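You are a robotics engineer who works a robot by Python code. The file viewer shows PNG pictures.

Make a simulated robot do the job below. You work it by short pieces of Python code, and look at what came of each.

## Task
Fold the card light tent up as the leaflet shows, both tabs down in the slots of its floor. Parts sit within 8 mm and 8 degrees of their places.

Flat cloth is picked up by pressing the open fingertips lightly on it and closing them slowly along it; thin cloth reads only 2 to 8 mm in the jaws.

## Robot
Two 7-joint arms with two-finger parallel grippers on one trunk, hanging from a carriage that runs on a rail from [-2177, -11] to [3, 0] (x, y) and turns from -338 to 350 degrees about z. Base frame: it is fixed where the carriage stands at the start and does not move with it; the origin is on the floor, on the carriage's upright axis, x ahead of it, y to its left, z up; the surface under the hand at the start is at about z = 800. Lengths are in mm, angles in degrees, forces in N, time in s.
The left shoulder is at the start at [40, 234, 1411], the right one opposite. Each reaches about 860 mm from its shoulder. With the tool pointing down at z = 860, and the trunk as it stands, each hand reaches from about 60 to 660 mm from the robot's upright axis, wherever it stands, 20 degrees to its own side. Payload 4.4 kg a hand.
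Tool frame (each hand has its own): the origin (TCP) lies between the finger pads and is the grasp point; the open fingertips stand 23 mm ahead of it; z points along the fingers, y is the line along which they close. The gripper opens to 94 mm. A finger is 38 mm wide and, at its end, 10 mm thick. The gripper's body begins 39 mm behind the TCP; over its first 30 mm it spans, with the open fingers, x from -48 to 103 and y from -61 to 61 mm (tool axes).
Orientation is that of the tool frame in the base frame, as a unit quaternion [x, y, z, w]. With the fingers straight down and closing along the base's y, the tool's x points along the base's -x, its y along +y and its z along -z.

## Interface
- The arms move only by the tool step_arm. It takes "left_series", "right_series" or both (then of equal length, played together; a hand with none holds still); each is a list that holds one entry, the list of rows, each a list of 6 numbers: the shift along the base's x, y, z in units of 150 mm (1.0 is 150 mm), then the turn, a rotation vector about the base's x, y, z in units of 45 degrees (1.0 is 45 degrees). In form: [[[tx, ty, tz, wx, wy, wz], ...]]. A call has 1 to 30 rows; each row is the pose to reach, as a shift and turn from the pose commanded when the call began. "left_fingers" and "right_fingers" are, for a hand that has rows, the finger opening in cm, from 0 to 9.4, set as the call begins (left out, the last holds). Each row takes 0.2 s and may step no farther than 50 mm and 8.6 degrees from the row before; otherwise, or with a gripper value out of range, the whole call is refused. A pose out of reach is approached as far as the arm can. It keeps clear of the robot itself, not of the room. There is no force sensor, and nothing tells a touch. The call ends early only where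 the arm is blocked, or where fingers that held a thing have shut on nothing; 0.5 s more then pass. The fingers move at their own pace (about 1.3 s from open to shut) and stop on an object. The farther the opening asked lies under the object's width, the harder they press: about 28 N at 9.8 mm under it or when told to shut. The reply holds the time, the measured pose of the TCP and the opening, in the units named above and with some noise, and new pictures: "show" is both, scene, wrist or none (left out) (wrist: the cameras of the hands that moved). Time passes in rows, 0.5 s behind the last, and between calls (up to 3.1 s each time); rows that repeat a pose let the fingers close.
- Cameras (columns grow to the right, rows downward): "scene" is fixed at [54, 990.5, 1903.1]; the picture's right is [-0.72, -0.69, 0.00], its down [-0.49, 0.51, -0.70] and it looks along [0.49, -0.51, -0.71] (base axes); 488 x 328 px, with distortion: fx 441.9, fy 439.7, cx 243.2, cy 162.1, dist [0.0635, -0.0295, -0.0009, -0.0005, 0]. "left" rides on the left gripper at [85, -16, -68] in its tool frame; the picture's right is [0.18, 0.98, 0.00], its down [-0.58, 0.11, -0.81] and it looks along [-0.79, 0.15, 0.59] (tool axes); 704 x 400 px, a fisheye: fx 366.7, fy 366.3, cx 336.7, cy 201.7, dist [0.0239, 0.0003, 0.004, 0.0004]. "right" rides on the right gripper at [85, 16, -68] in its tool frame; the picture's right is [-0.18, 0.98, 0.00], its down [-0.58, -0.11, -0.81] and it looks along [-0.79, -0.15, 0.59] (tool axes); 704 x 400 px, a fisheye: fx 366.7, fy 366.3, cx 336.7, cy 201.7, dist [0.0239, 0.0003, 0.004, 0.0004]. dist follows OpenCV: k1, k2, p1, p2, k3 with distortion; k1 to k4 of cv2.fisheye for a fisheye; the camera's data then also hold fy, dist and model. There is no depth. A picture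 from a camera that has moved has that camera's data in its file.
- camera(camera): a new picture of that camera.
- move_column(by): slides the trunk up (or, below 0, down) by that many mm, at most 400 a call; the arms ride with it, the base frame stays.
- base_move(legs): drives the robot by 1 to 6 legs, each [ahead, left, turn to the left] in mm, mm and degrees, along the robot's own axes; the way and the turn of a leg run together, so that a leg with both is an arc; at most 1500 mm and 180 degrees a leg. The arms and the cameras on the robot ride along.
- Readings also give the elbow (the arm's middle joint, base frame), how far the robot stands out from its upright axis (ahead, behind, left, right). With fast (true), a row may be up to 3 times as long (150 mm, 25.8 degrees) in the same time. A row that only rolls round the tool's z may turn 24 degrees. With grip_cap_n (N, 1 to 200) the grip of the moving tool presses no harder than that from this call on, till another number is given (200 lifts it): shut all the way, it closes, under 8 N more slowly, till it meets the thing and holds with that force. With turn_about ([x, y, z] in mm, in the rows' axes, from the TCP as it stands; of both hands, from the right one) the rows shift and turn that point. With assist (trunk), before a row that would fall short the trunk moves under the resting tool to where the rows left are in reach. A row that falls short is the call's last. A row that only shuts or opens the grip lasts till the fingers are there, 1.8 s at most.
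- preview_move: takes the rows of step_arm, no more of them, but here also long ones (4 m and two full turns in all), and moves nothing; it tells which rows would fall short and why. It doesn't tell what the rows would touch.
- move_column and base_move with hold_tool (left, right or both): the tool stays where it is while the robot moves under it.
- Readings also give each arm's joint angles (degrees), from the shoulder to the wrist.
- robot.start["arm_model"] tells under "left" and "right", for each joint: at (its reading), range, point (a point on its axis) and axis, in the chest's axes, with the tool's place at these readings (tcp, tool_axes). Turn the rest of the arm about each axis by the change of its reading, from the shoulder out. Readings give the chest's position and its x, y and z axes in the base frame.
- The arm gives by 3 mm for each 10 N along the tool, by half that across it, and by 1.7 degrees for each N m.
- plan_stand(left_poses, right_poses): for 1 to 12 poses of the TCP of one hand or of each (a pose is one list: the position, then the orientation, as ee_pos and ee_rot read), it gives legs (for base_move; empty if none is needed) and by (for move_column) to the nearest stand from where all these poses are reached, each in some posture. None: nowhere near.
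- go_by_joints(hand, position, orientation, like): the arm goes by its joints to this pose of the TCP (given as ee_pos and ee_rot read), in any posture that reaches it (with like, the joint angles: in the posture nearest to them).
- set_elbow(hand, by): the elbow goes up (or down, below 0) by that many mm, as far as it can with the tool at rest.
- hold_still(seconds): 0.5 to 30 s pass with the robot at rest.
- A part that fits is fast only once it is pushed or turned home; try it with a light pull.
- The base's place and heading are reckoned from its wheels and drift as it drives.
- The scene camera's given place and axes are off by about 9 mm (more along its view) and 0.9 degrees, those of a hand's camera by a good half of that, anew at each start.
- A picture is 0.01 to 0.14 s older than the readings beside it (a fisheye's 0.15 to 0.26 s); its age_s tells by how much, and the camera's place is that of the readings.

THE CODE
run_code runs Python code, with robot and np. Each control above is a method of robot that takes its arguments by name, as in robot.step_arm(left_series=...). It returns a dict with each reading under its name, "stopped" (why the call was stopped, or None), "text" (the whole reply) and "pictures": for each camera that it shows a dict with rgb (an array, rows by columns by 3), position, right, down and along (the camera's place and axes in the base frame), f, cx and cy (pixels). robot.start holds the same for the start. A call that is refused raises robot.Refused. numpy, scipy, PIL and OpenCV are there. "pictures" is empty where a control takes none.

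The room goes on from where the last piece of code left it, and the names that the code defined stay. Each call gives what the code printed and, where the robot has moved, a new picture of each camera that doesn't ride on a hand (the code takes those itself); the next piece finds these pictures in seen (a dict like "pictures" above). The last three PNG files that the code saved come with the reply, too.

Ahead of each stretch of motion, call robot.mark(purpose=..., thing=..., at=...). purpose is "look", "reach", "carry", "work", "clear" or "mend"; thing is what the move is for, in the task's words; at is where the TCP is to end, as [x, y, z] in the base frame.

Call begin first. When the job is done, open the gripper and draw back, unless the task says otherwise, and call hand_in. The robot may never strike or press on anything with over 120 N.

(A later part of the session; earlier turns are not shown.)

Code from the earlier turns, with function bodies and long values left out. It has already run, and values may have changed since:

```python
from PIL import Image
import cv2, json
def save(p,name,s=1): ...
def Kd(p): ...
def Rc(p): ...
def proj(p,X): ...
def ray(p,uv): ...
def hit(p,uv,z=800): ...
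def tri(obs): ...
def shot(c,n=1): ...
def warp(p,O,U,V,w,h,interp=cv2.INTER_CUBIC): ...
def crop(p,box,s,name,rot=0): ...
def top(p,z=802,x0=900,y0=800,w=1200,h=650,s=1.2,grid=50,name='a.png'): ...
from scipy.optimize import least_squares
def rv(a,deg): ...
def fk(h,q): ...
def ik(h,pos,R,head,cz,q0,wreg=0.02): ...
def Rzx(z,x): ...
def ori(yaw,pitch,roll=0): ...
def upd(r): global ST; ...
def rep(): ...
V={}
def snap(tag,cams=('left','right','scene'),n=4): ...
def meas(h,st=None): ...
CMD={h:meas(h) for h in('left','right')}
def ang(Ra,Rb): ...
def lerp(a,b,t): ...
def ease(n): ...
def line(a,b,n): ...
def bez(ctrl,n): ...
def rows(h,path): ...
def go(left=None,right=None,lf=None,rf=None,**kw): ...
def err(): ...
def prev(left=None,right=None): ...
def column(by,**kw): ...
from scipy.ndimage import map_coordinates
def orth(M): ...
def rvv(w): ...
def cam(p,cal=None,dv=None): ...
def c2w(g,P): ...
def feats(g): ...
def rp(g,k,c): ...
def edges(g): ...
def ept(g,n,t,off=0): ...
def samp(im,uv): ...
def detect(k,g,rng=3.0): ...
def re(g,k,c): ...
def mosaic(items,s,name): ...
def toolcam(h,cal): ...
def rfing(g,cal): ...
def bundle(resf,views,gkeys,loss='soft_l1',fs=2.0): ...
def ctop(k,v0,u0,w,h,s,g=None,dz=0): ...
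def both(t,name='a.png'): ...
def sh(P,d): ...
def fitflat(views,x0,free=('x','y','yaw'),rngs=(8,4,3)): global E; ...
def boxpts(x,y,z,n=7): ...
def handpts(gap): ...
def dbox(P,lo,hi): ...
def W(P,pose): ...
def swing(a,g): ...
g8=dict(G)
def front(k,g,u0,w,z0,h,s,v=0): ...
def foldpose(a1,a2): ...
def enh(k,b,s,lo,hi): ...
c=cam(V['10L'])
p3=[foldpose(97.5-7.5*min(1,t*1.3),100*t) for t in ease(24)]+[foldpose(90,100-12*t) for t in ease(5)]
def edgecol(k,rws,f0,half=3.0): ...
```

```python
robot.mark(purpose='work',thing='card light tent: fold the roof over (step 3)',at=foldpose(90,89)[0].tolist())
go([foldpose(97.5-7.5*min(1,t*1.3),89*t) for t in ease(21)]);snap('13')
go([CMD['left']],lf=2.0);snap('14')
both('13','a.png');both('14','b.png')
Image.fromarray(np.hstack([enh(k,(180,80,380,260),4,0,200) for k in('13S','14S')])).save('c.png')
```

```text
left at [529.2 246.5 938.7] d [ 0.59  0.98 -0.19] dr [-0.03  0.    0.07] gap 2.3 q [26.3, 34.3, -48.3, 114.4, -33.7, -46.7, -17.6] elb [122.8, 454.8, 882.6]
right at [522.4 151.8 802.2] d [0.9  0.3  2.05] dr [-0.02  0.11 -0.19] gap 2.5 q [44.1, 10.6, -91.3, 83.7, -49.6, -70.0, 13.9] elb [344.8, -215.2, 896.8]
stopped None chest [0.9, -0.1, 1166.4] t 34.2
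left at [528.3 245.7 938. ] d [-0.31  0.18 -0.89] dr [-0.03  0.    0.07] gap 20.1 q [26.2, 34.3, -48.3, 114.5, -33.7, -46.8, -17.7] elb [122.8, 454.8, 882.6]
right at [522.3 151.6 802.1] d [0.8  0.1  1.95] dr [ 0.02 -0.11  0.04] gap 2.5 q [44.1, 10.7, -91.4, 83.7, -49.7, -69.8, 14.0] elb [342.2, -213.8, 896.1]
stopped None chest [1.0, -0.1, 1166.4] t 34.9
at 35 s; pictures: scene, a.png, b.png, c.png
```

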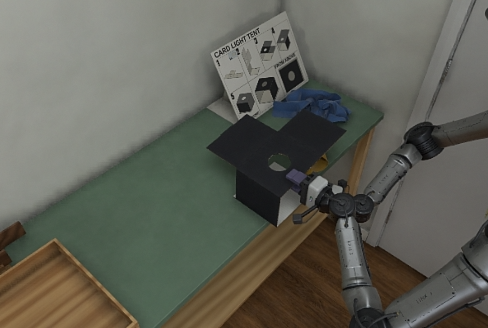

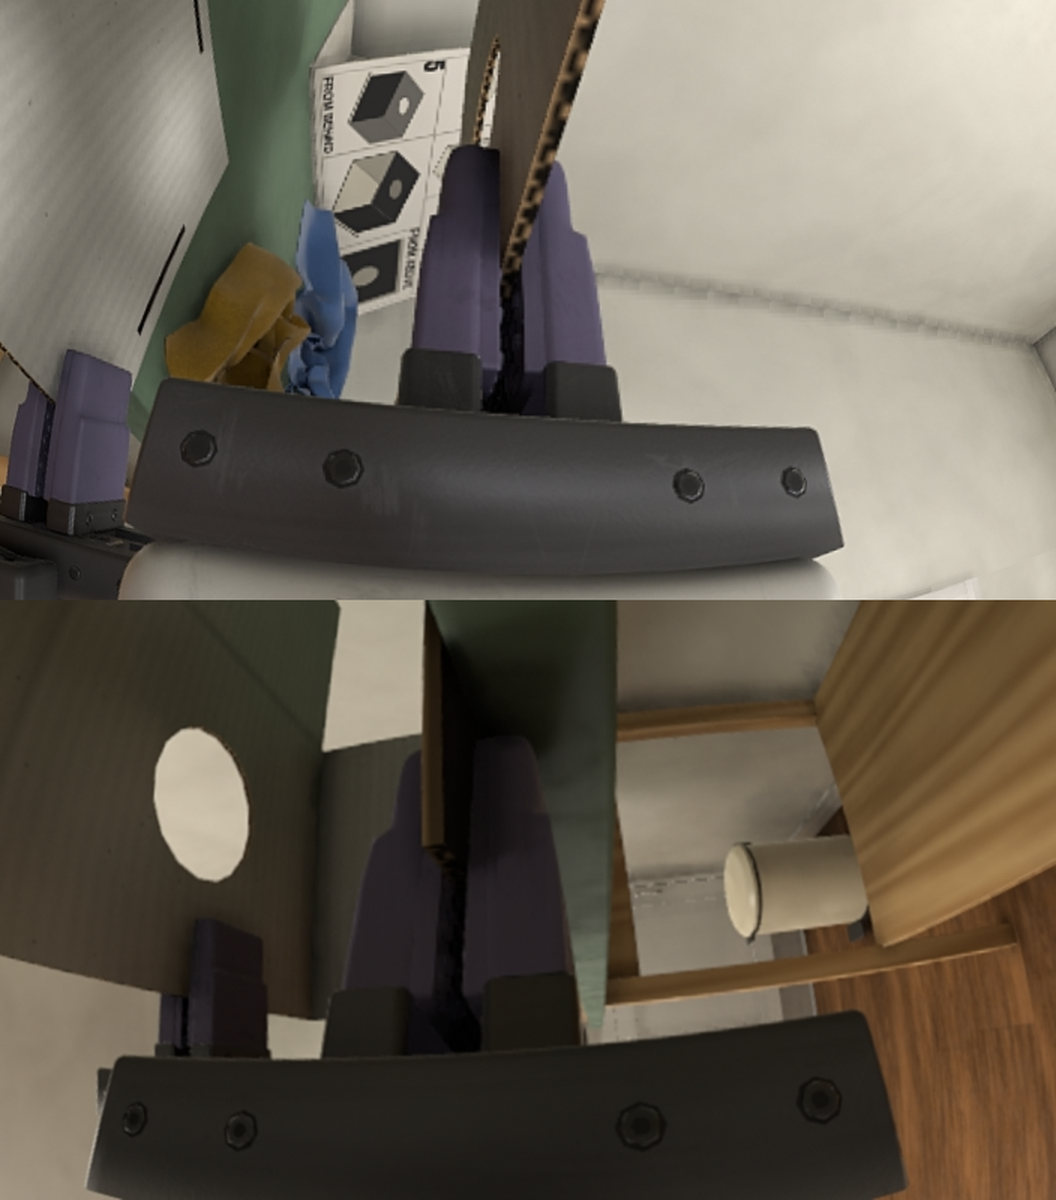

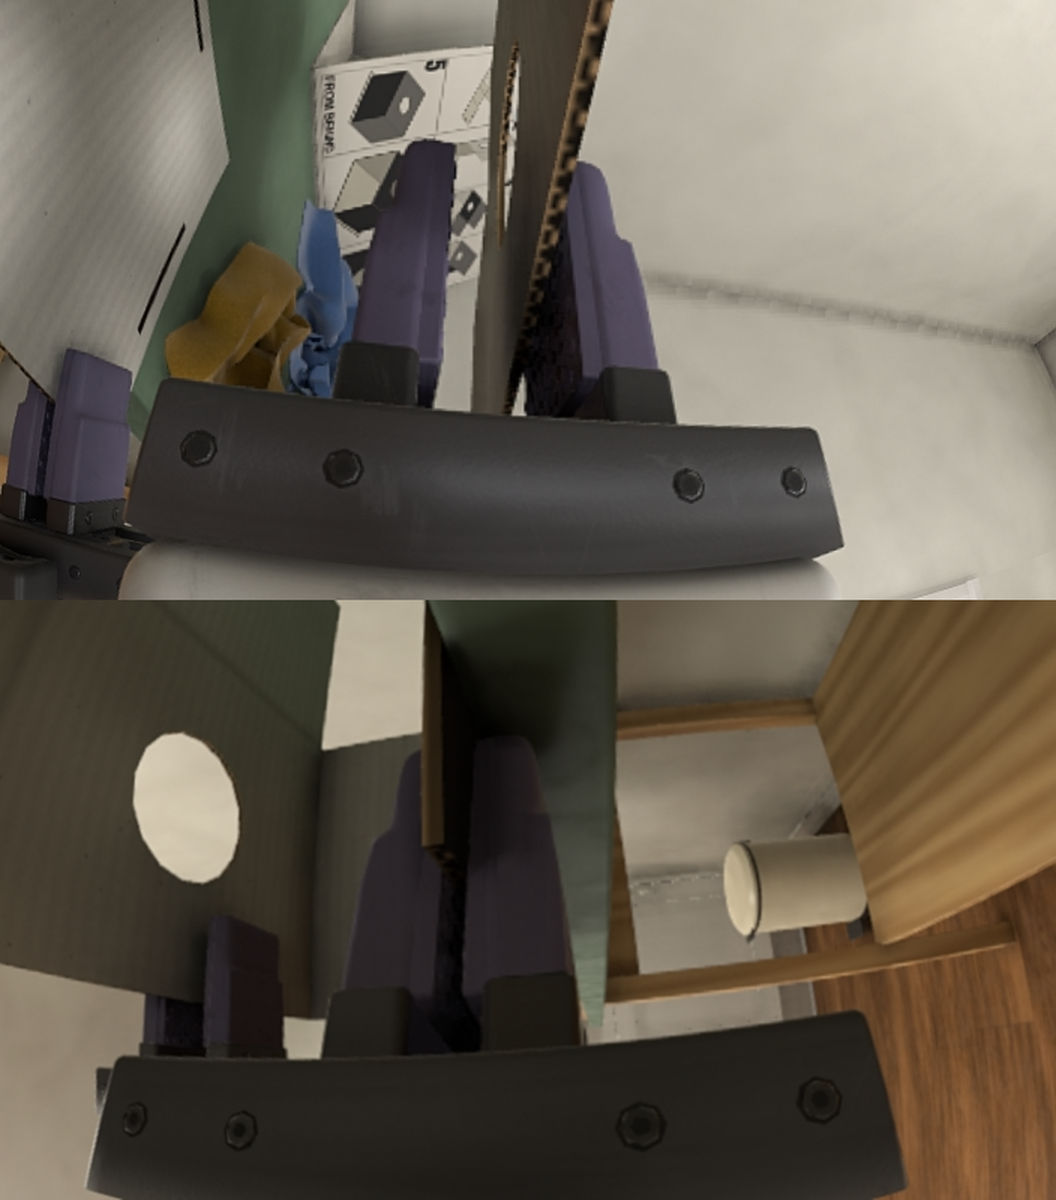

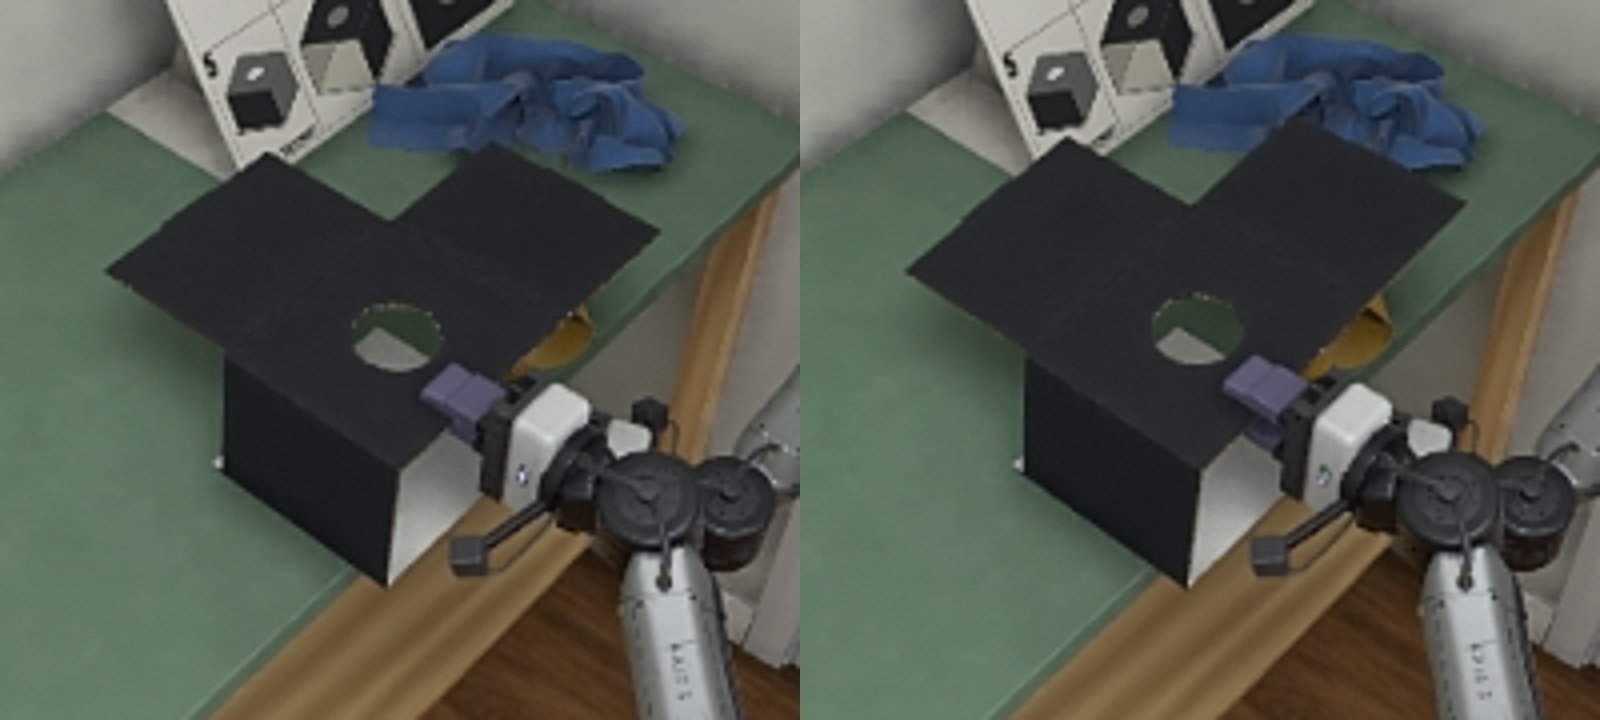

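```python
DM=dict(H1=134.5,W=200.7,H2=133.2,D=170.2,Df=182.0,Wf=212.2,K3=169.3,Hb=134.3,b=3.1,tab=2.9,hr=34.4)
def frames(m):
    d=DM;Rf=rv([0,0,1],m['yaw'])@rvv([m.get('rx',0),m.get('ry',0),0]);T={'f':(Rf,np.array([m['x'],m['y'],m['z']],float))}
    def ch(par,p,ax,a):
        R,t=T[par];Q=rv(ax,a);p=np.array(p,float);return (R@Q,t+R@(p-Q@p))
    T['w1']=ch('f',[0,0,0],[1,0,0],m['a1']);T['r']=ch('w1',[0,d['H1'],0],[1,0,0],m['a2'])
    T['w2']=ch('r',[0,d['H1']+d['W'],0],[1,0,0],m['a3']);T['b']=ch('r',[d['K3'],0,0],[0,-1,0],m['a4'])
    return T
def P3(T,n,P): return np.atleast_2d(np.array(P,float))@T[n][0].T+T[n][1]
def polys():
    d=DM;a=d['H1'];b=a+d['W'];c=b+d['H2'];D=d['D'];e=d['K3']+d['Hb'];mu=(a+b)/2;t=d['tab'];th=np.linspace(0,2*np.pi,25)
    return [('f',[(0,0),(0,-d['Wf']),(d['Df'],-d['Wf']),(d['Df'],0)]),('f',[(53,-198.2),(117,-198.2),(117,-202.7),(53,-202.7),(53,-198.2)]),('f',[(167.1,-68.3),(171.6,-68.3),(171.6,-132.3),(167.1,-132.3),(167.1,-68.3)]),
    ('w1',[(0,0),(0,a),(D,a),(D,0),(0,0)]),('r',[(0,a),(0,b),(d['K3'],b),(d['K3'],a)]),('r',list(zip(85.1+d['hr']*np.cos(th),mu+d['hr']*np.sin(th)))),
    ('w2',[(0,b),(0,c),(55,c),(55,c+t),(115,c+t),(115,c),(D,c),(D,b)]),('b',[(d['K3'],a+d['b']),(e,a+d['b']),(e,mu-30),(e+t,mu-30),(e+t,mu+30),(e,mu+30),(e,b-d['b']),(d['K3'],b-d['b'])])]
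def over(k,m,box=None,s=2,n=1.5,gam=.7,draw=True):
    c=cam(V[k]);box=box or (0,0,c['rgb'].shape[1],c['rgb'].shape[0])
    im=(255*(enh(k,box,s,0,255)/255)**gam).astype(np.uint8);T=frames(m);ov=im.copy()
    if draw:
      for pn,pl_ in polys():
        for p,q in zip(pl_[:-1],pl_[1:]):
            X=P3(T,pn,np.c_[np.linspace(p,q,14),np.full(14,n)]);uv=(proj(c,X)+.5-box[:2])*s-.5
            if np.abs(uv).max()<2e4: cv2.polylines(ov,[(uv*16).round().astype(np.int32)],False,{'f':(255,0,0),'b':(0,255,255),'w2':(255,255,0)}.get(pn,(0,255,0)),1,cv2.LINE_AA,4)
    return cv2.addWeighted(im,.35,ov,.65,0)
def fitpts(m,free,O,prior={}):
    def f(x):
        mm=dict(m);mm.update(zip(free,x));T=frames(mm);r=[]
        for k,pn,P,uv in O:
            c=cam(V[k]);P=np.atleast_2d(P)
            if len(P)==1: r+=list(proj(c,P3(T,pn,P))[0]-uv)
            else:
                X=P3(T,pn,P)-c['position'];nn=np.cross(X[0],X[1]);r.append(ray(c,uv)@nn/np.linalg.norm(nn)*c['f'])
        return np.r_[r,[(mm[k]-m[k])/v for k,v in prior.items()]]
    s=least_squares(f,[m[k] for k in free],loss='soft_l1');mm=dict(m);mm.update(zip(free,map(float,s.x)))
    print({k:round(v,2) for k,v in mm.items()},'res',s.fun);return mm
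M13=dict(x=516.5,y=329.5,z=801.7,yaw=.5,a1=90,a2=89,a3=0,a4=0)
def sp(u,v,b=(180,80),s=4): return np.array([b[0]+(u+.5)/s-.5,b[1]+(v+.5)/s-.5])
A_,B_,C_=134.5,335.2,468.4
def so(k,L): return [(k,pn,P,sp(*uv)) for (pn,P),uv in zip([('b',[303.6,137.6,0]),('b',[303.6,332.1,-1.5]),('w2',[170.2,C_,-1.5]),('w2',[0,C_,0]),('w1',[0,A_,0]),('w1',[0,0,0])],L)]
M13=fitpts(M13,['x','y','a1','a2'],so('13S',[(104,271),(266,151),(490,141),(662,231),(399,470),(388,588)]))
M14=fitpts(M13,['a1','a2'],so('14S',[(104,271),(267,136),(493,115),(667,202),(399,470),(388,588)]))
print('roof top in left tool frame',(P3(frames(M14),'r',[[20,236,-1.5]])-V['14L'].setdefault('x',meas('left'))[0])@meas('left')[1])
Image.fromarray(np.vstack([over('13L',M13),over('13R',M13)])).save('a.png')
Image.fromarray(over('14L',M14,(250,0,450,280),4)).save('b.png')
```

```text
{'x': 520.1, 'y': 328.52, 'z': 801.7, 'yaw': 0.5, 'a1': 91.67, 'a2': 87.13, 'a3': 0, 'a4': 0} res [ 0.12  0.25  0.2  -0.06 -0.07 -0.24 -0.57  0.15  0.66  0.38 -0.37 -0.41]
{'x': 520.1, 'y': 328.52, 'z': 801.7, 'yaw': 0.5, 'a1': 91.87, 'a2': 81.71, 'a3': 0, 'a4': 0} res [ 0.21  0.12 -0.14 -0.28 -0.16 -0.49 -0.42  0.63  0.76  0.29 -0.37 -0.41]
roof top in left tool frame [[-22.41  10.57  12.5 ]]
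at 35 s; pictures: a.png, b.png
```

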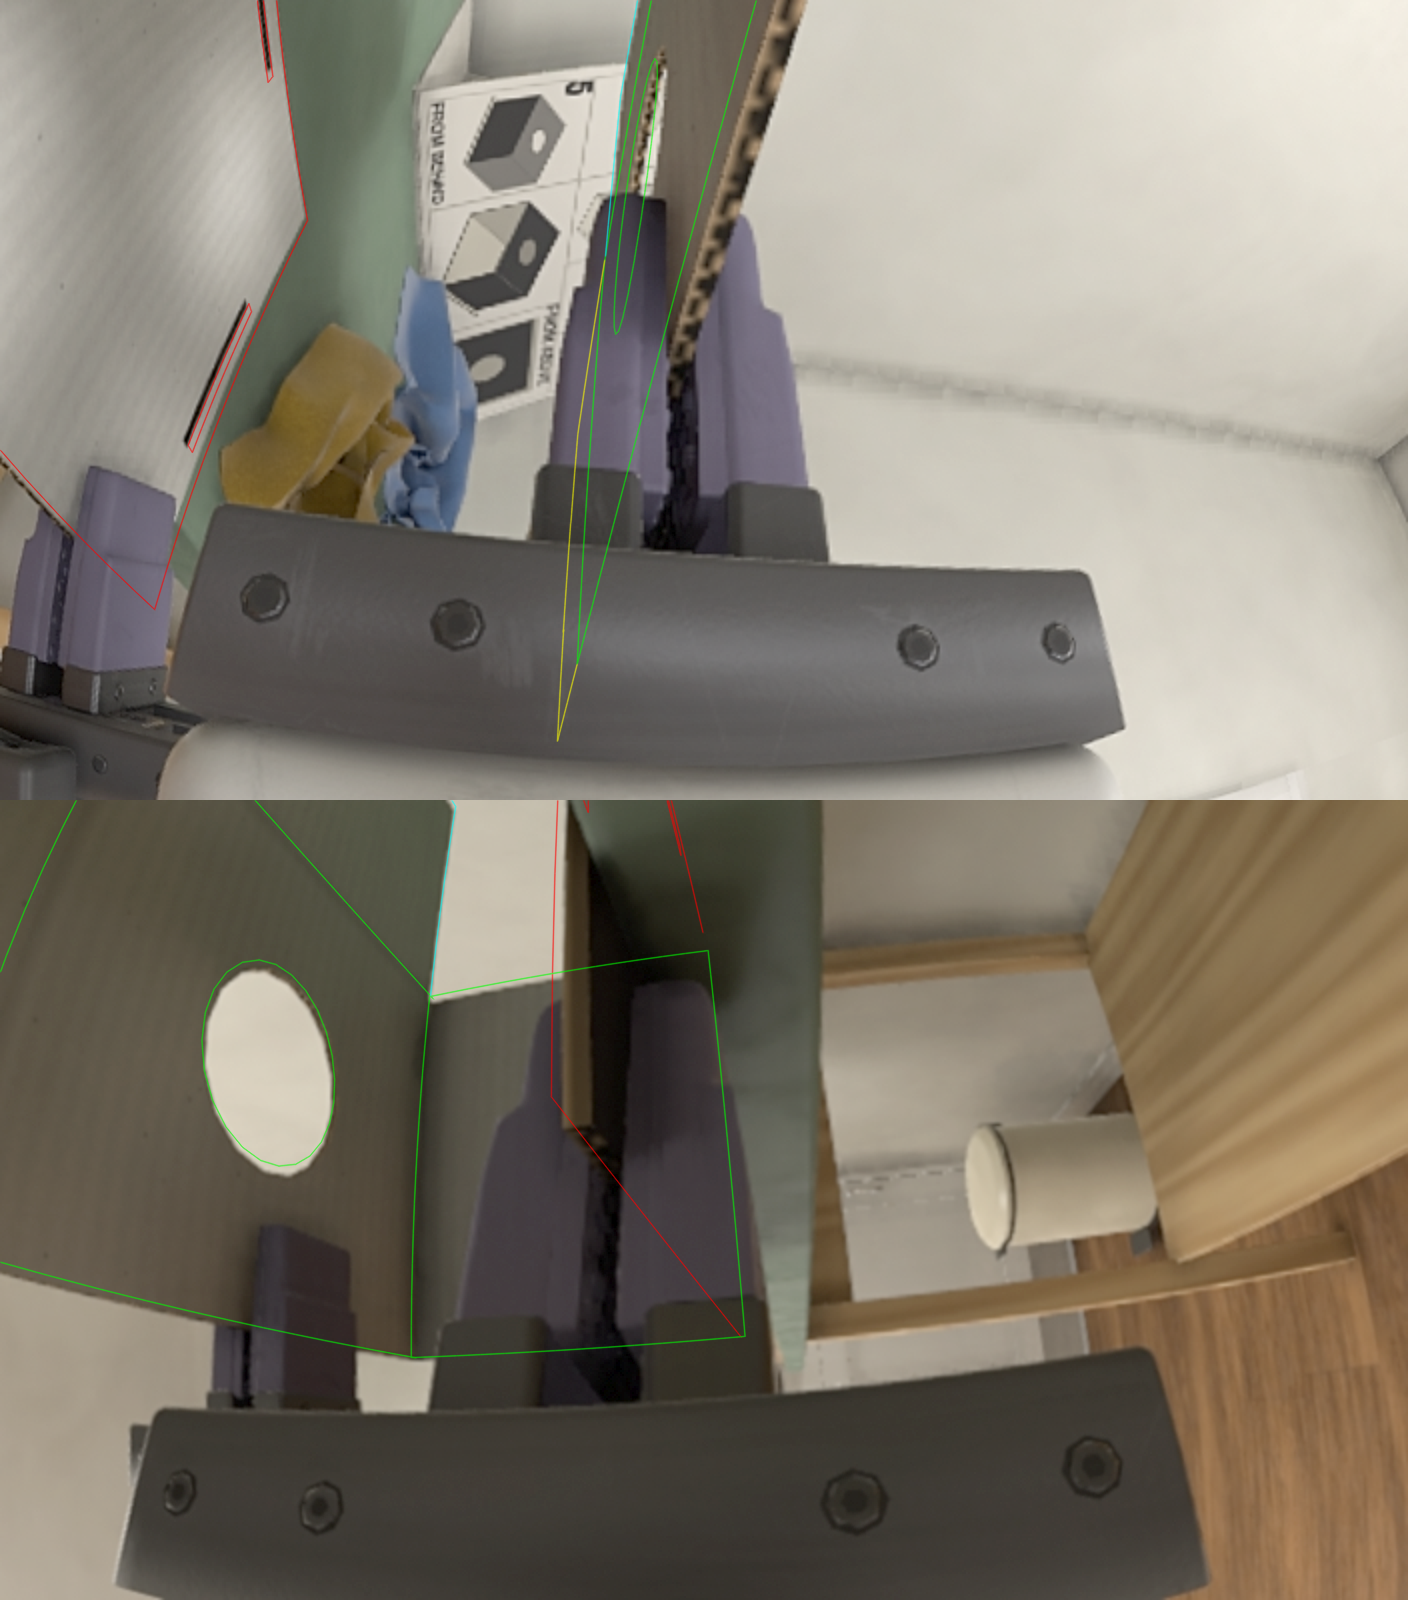

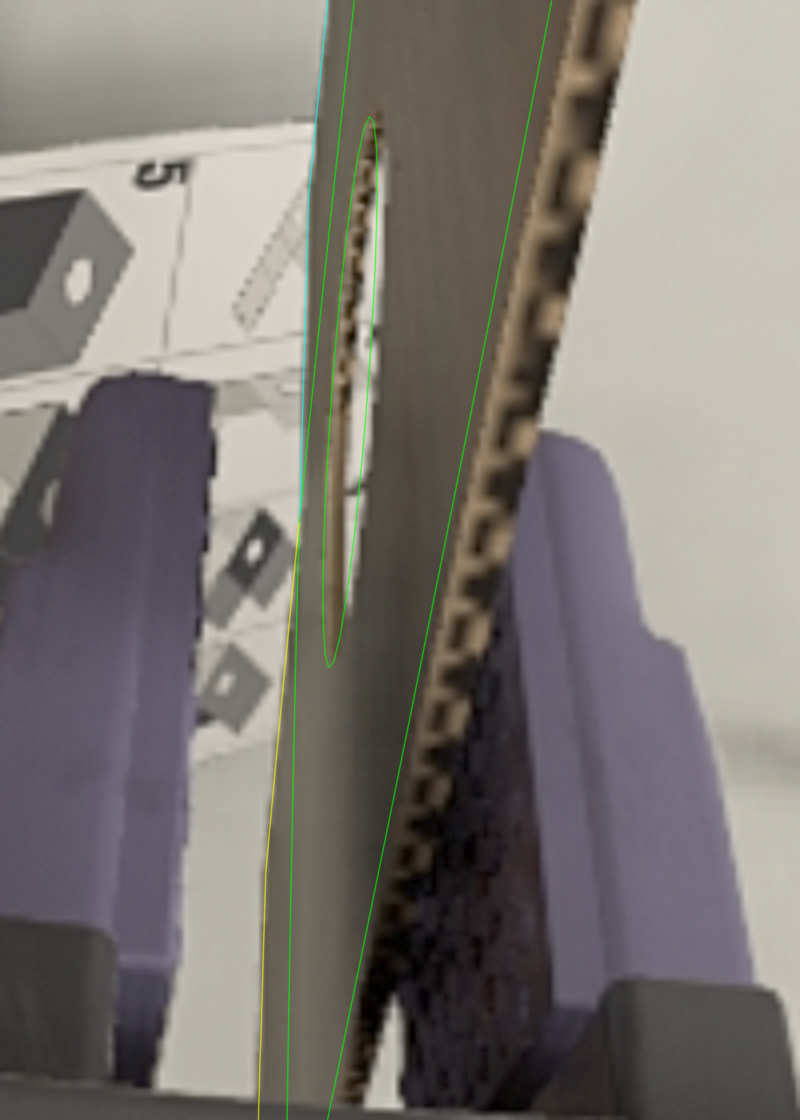

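```python
go([CMD['left']],lf=5.5);snap('15')
both('15','a.png')
Image.fromarray(np.hstack([enh(k,(180,80,380,260),4,0,200) for k in('15S','14S')])).save('c.png')
```

```text
left at [528.7 245.8 938.2] d [ 0.09  0.28 -0.69] dr [ 0.03 -0.05  0.02] gap 55.4 q [26.3, 34.3, -48.3, 114.5, -33.7, -46.7, -17.7] elb [122.8, 454.8, 882.6]
right at [522.2 151.6 802.1] d [0.7  0.1  1.95] dr [ 0.02 -0.11  0.04] gap 2.5 q [44.1, 10.7, -91.4, 83.7, -49.7, -69.8, 14.0] elb [342.2, -213.8, 896.1]
stopped None chest [1.0, -0.2, 1166.4] t 36.1
at 36 s; pictures: scene, a.png, c.png
```

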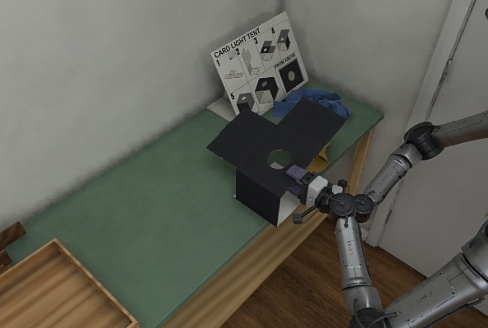

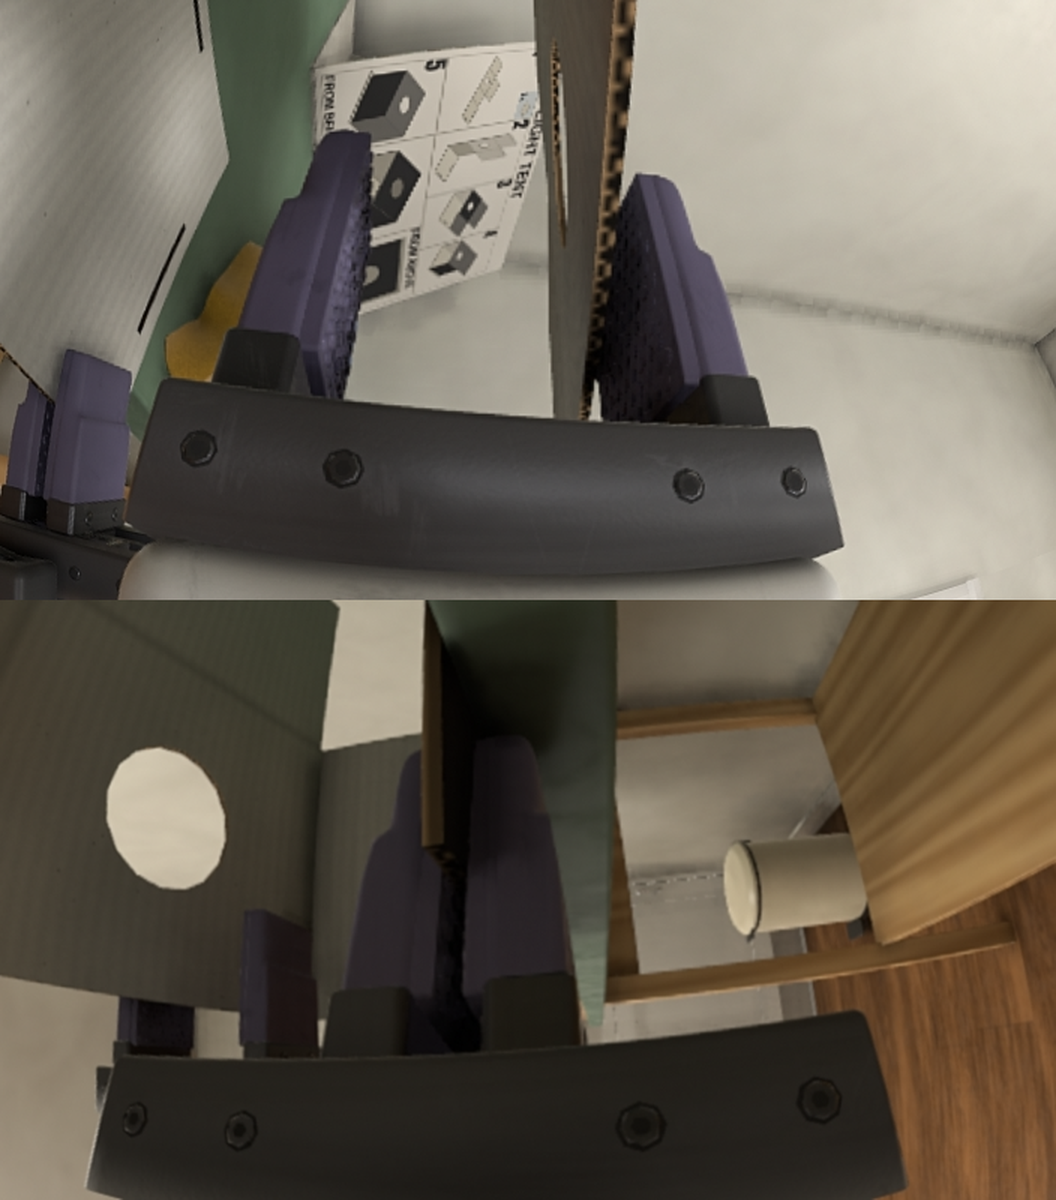

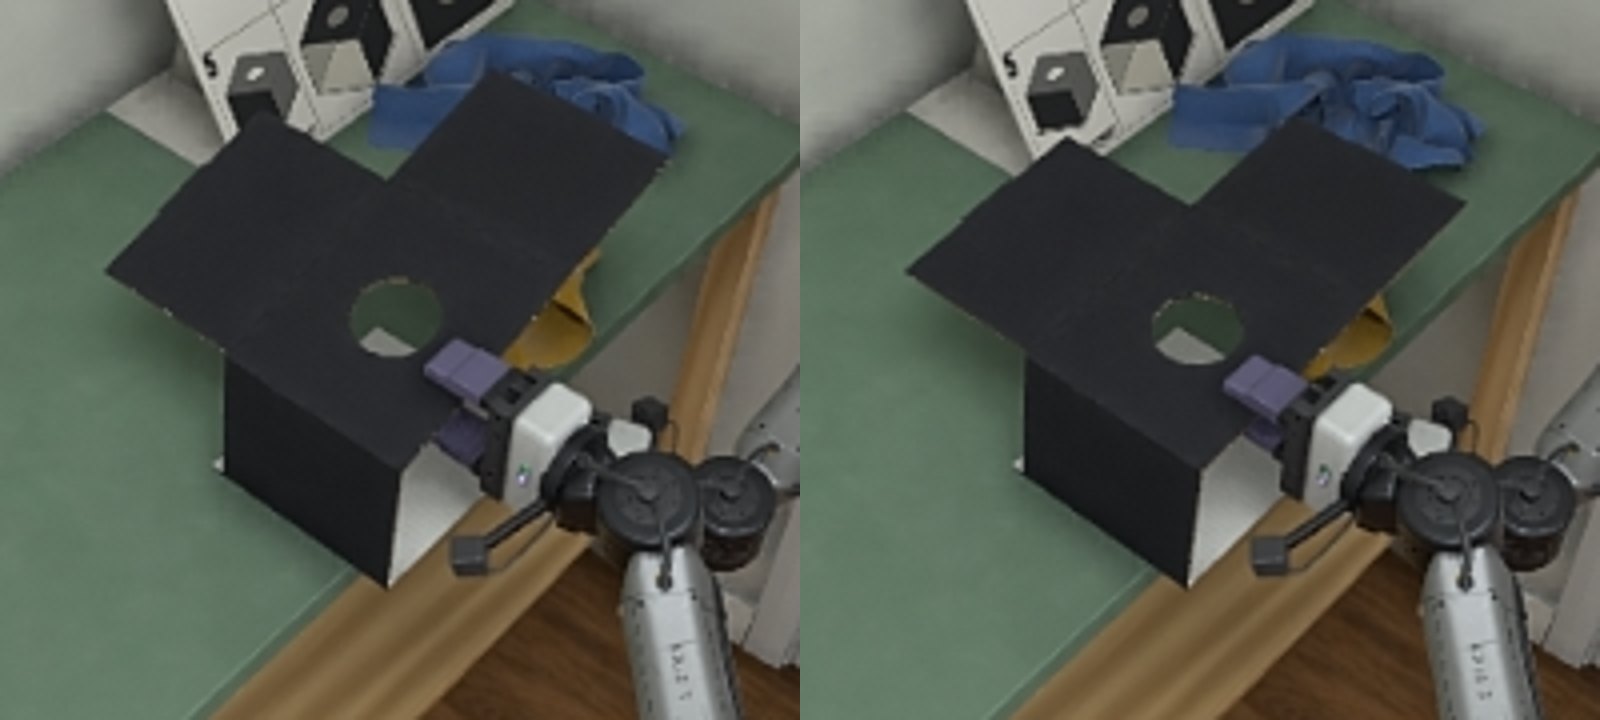

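```python
go([CMD['left']],lf=9.4);snap('16')
both('16','a.png')
Image.fromarray(np.hstack([enh(k,(180,80,380,260),4,0,200) for k in('16S','15S')])).save('c.png')
```

```text
left at [529.4 244.4 939.2] d [ 0.79 -1.12  0.31] dr [ 0.03 -0.05  0.02] gap 94.1 q [26.3, 34.2, -48.3, 114.4, -33.7, -46.7, -17.7] elb [125.2, 455.9, 887.1]
right at [522.2 151.6 802.1] d [0.7  0.1  1.95] dr [ 0.02 -0.11  0.04] gap 2.5 q [44.1, 10.7, -91.4, 83.7, -49.7, -69.8, 14.0] elb [342.2, -213.8, 896.1]
stopped None chest [1.0, -0.2, 1166.4] t 37.3
at 37 s; pictures: scene, a.png, c.png
```

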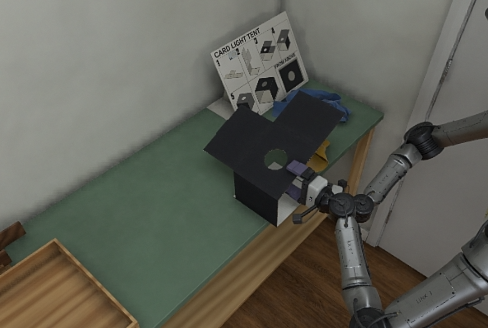

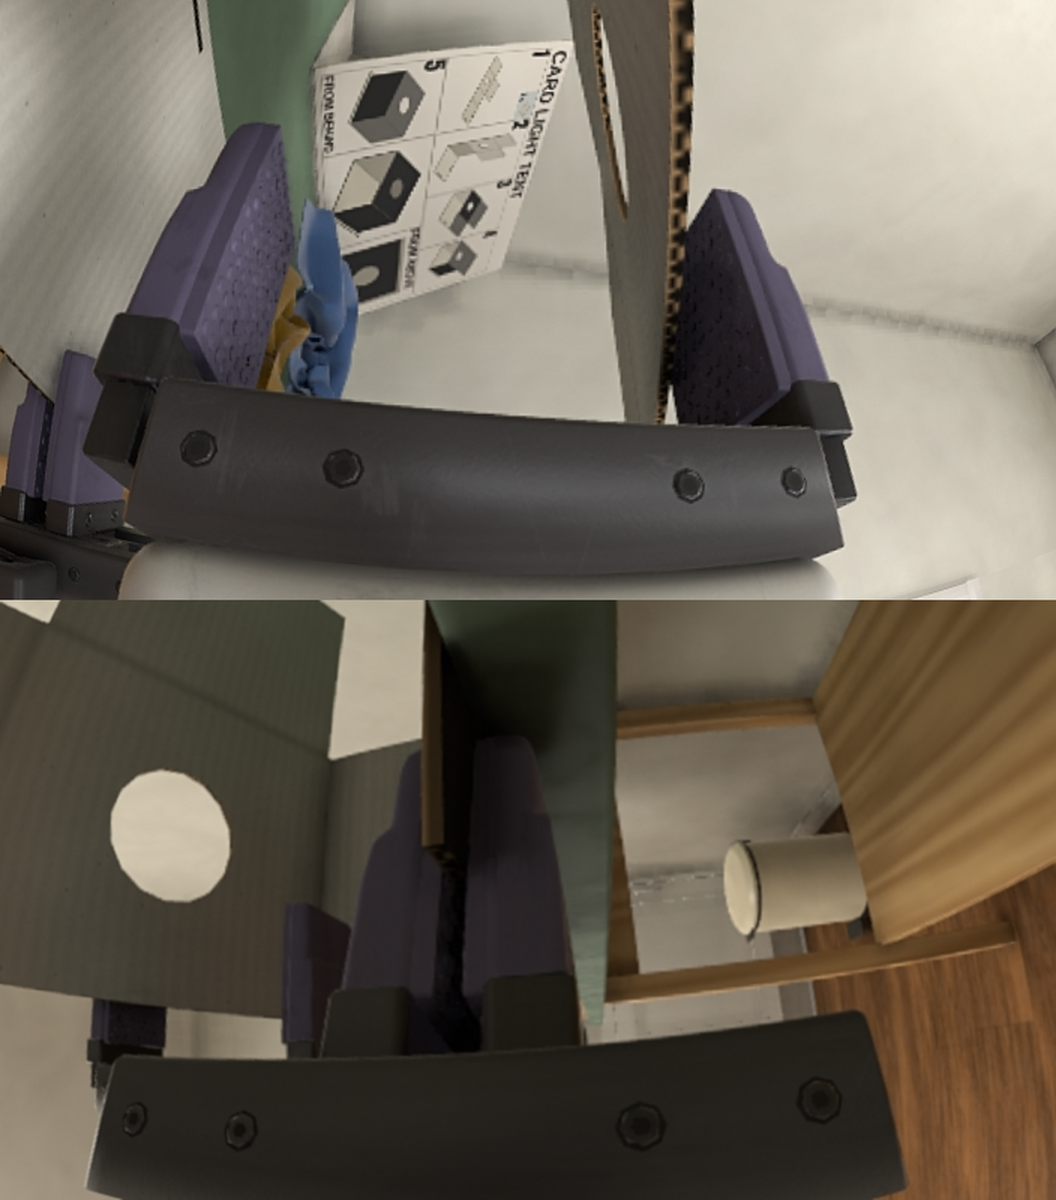

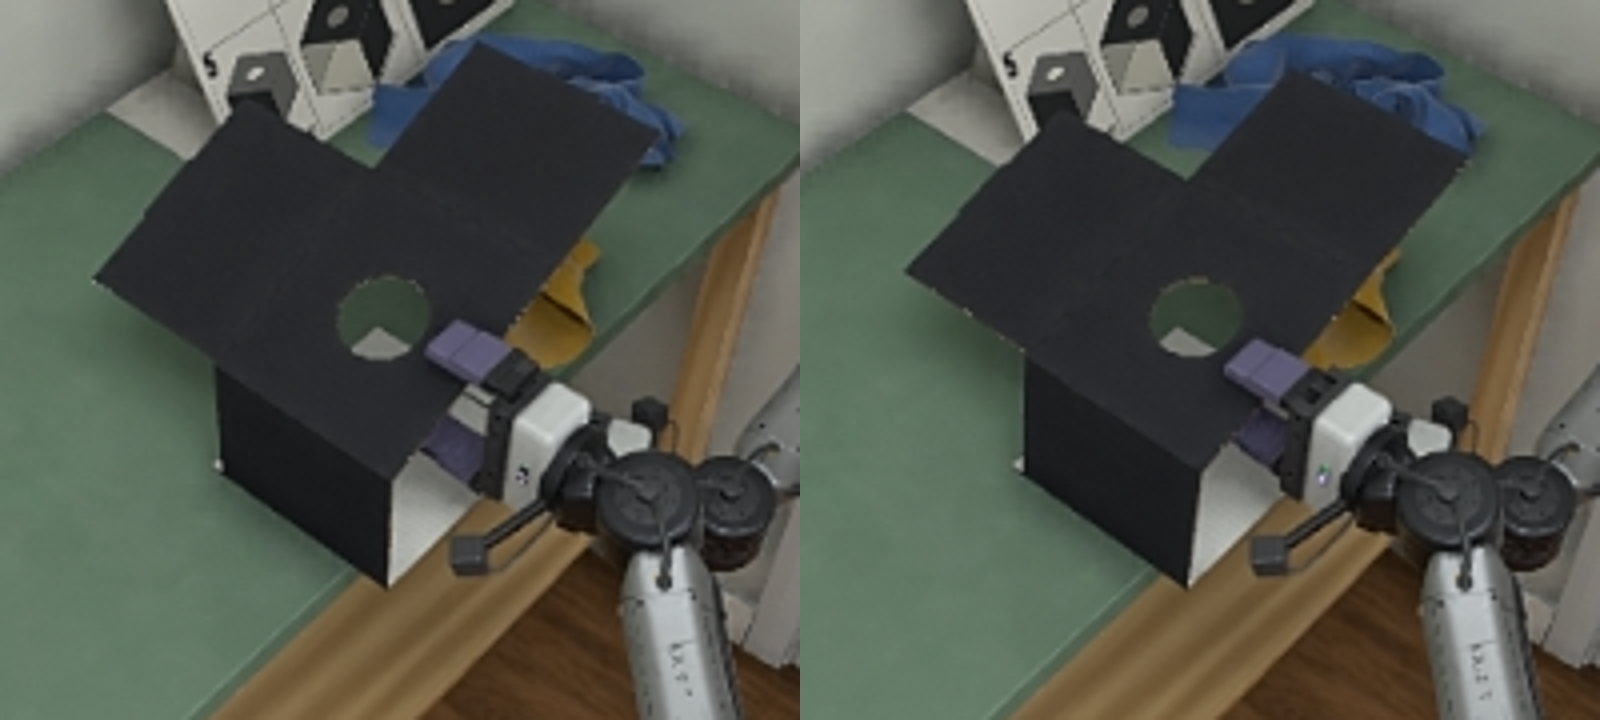

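```python
M15=fitpts(M13,['a1','a2'],so('15S',[(104,271),(262,112),(490,70),(672,157),(399,470),(388,588)]))
M16=fitpts(M13,['a1','a2'],so('16S',[(92,279),(246,100),(477,42),(661,127),(388,479),(388,588)]))
e,R=meas('left')
for M in(M13,M14,M15,M16):
    Q=(P3(frames(M),'r',[[20,u,-1.5] for u in range(200,280)])-e)@R
    print('roof top at finger edge',np.interp(19,-Q[:,0],Q[:,1]))
src=(np.array([[573,40],[501,268],[330,319],[314,67]],np.float32)+.5)/1.5-.5
H=cv2.getPerspectiveTransform(src.astype(np.float32),np.array([[0,0],[1400,0],[1400,1000],[0,1000]],np.float32))
Image.fromarray(cv2.warpPerspective(V['16L']['rgb'],H,(1400,1000),flags=cv2.INTER_LANCZOS4)).save('a.png')
```

```text
{'x': 520.1, 'y': 328.52, 'z': 801.7, 'yaw': 0.5, 'a1': 91.63, 'a2': 72.7, 'a3': 0, 'a4': 0} res [ 0.06  0.11 -0.15 -0.63  0.29 -0.37 -0.56  0.81  0.64  0.4  -0.37 -0.41]
{'x': 520.1, 'y': 328.52, 'z': 801.7, 'yaw': 0.5, 'a1': 86.65, 'a2': 69.82, 'a3': 0, 'a4': 0} res [ 0.39 -0.04 -0.35 -0.77 -0.16 -0.38 -0.18  1.63  0.83  0.52 -0.37 -0.41]
roof top at finger edge 0.18713266395168823
roof top at finger edge 9.209194906956219
roof top at finger edge 25.92897555183015
roof top at finger edge 46.083913180648835
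at 37 s; pictures: a.png
```

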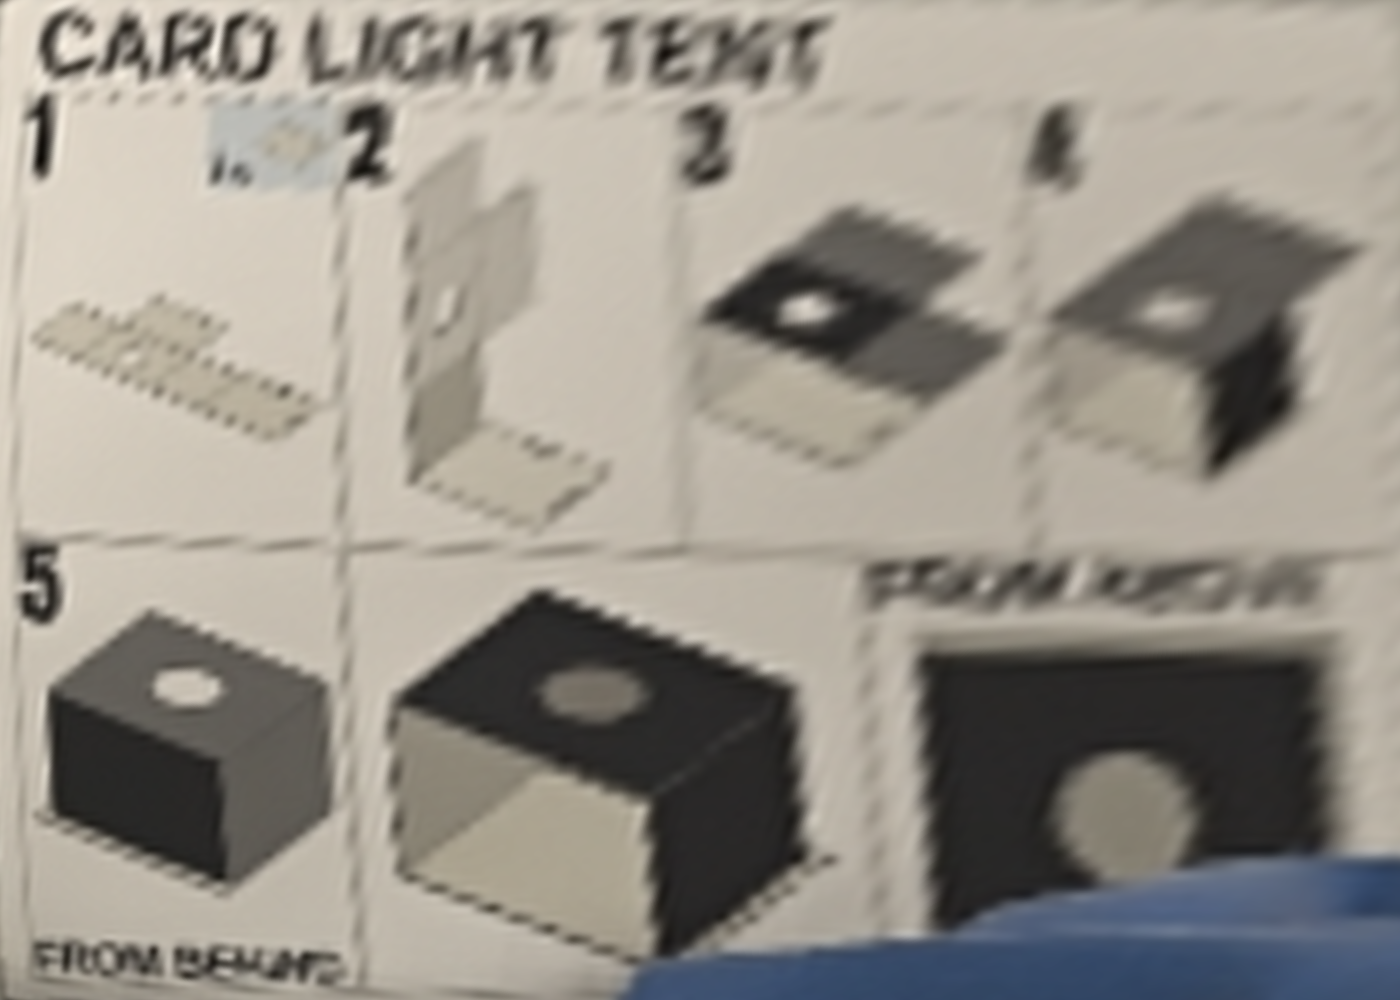

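```python
robot.mark(purpose='reach',thing='card light tent: roof',at=foldpose(81,70)[0].tolist())
go([foldpose(90-9*t,89-19*t) for t in ease(6)]);snap('17')
both('17','a.png')
Image.fromarray(np.hstack([enh(k,(180,80,380,260),4,0,200) for k in('17S','16S')])).save('c.png')
```

```text
left at [526.7 279.5 975.3] d [-1.64  2.61 -0.49] dr [-0.    0.27 -0.15] gap 94.1 q [23.2, 34.4, -37.6, 118.1, -22.3, -44.0, -2.0] elb [108.2, 459.0, 883.1]
right at [522.2 151.6 802.1] d [0.7  0.1  1.95] dr [-0.03 -0.18  0.1 ] gap 2.5 q [44.1, 10.8, -91.5, 83.6, -49.8, -69.7, 14.1] elb [341.8, -215.5, 899.2]
stopped None chest [0.9, -0.1, 1167.0] t 39.0
at 39 s; pictures: scene, a.png, c.png
```

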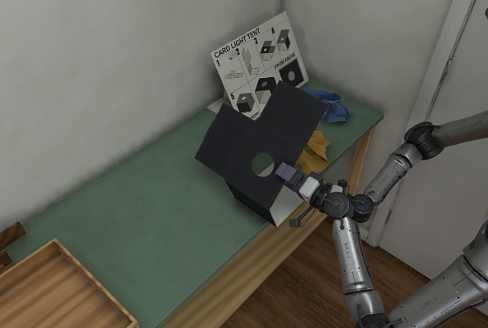

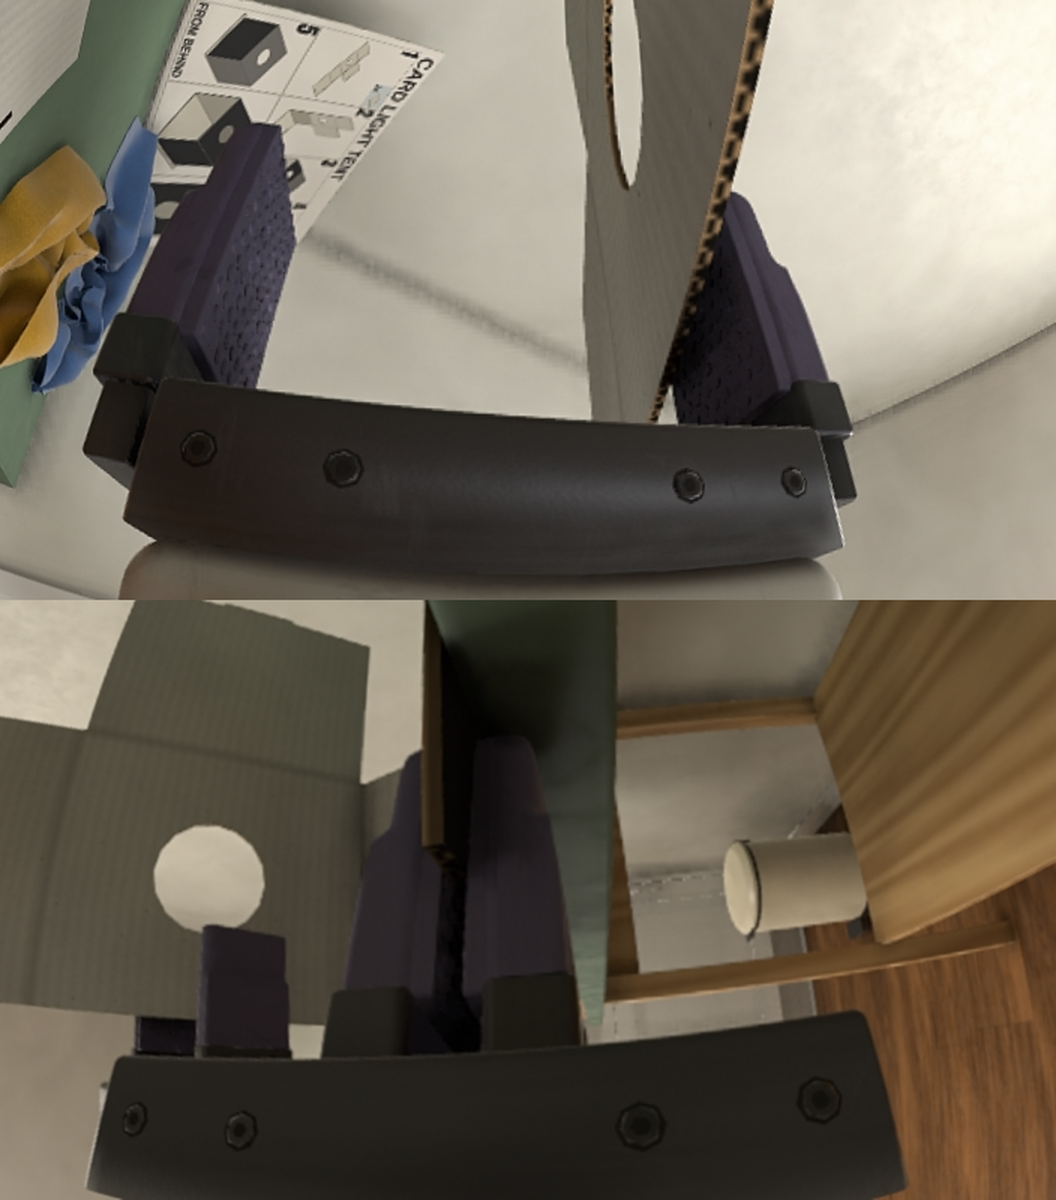

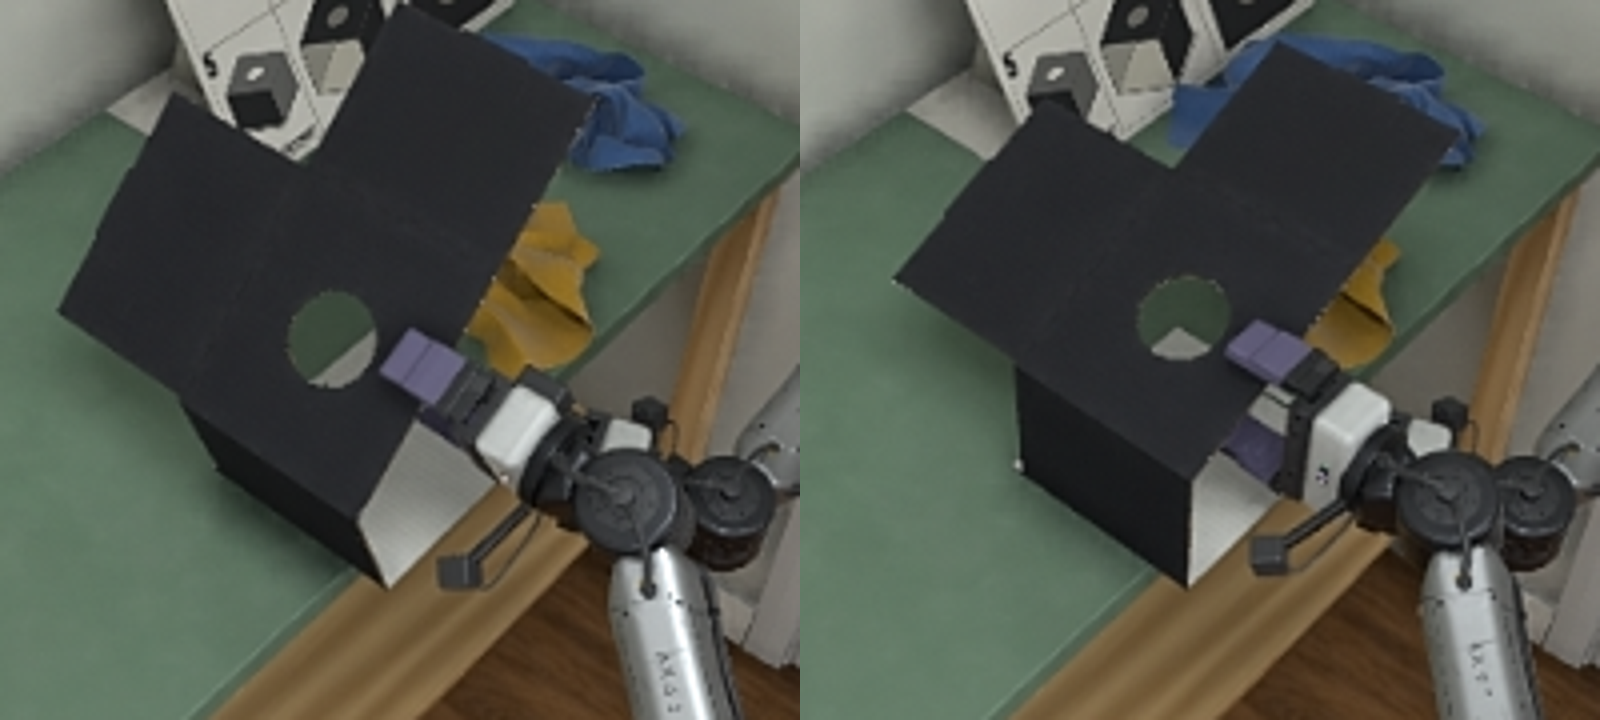

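```python
M17=fitpts(M13,['a1','a2','a3','a4'],so('17S',[(58,312),(174,92),(401,0),(599,99),(357,519),(388,588)]))
e,R=meas('left')
Q=(P3(frames(M17),'r',[[20,u,-1.5] for u in range(180,300)])-e)@R
print('roof top at finger edges',np.interp([-19,19],-Q[:,0],Q[:,1]),np.interp([-19,19],-Q[:,0],np.arange(180,300)-134.5))
Image.fromarray(np.vstack([over('17L',M17),over('17R',M17)])).save('a.png')
# picture shift of the fixed background as the load on the left hand went
def shift(k0,k1,b):
    A=V[k0]['flt'][b[1]:b[3],b[0]:b[2],1].astype(np.float32);B=V[k1]['flt'][b[1]:b[3],b[0]:b[2],1].astype(np.float32)
    w=np.eye(2,3,dtype=np.float32);cv2.findTransformECC(A,B,w,cv2.MOTION_TRANSLATION);return w[:,2]
for k in('14L','15L','16L'): print(k,shift('13L',k,(215,40,295,80)),shift('13L',k,(115,5,150,60)))
for k in('10R','11R','12R','13R','14R','15R','16R'): print(k,shift('17R',k,(470,30,680,240)))
```

```text
{'x': 520.1, 'y': 328.52, 'z': 801.7, 'yaw': 0.5, 'a1': 70.09, 'a2': 64.96, 'a3': 0.91, 'a4': -0.24} res [ 0.08 -0.43  0.22 -0.48 -0.23  0.24 -0.24  0.36 -0.05  0.   -0.37 -0.41]
roof top at finger edges [31.24 42.1 ] [ 90.76 130.28]
14L [ 0.76 -0.3 ] [ 0.09 -0.93]
15L [ 0.69 -0.41] [ 0.02 -0.64]
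16L [ 0.44 -0.3 ] [-0.44 -0.85]
10R [ 0.63 -0.88]
11R [ 1.52 -0.01]
12R [ 2.29 -0.07]
13R [0.33 1.7 ]
14R [-0.01  0.57]
15R [0.03 0.32]
16R [0.02 0.23]
at 39 s; pictures: a.png
```

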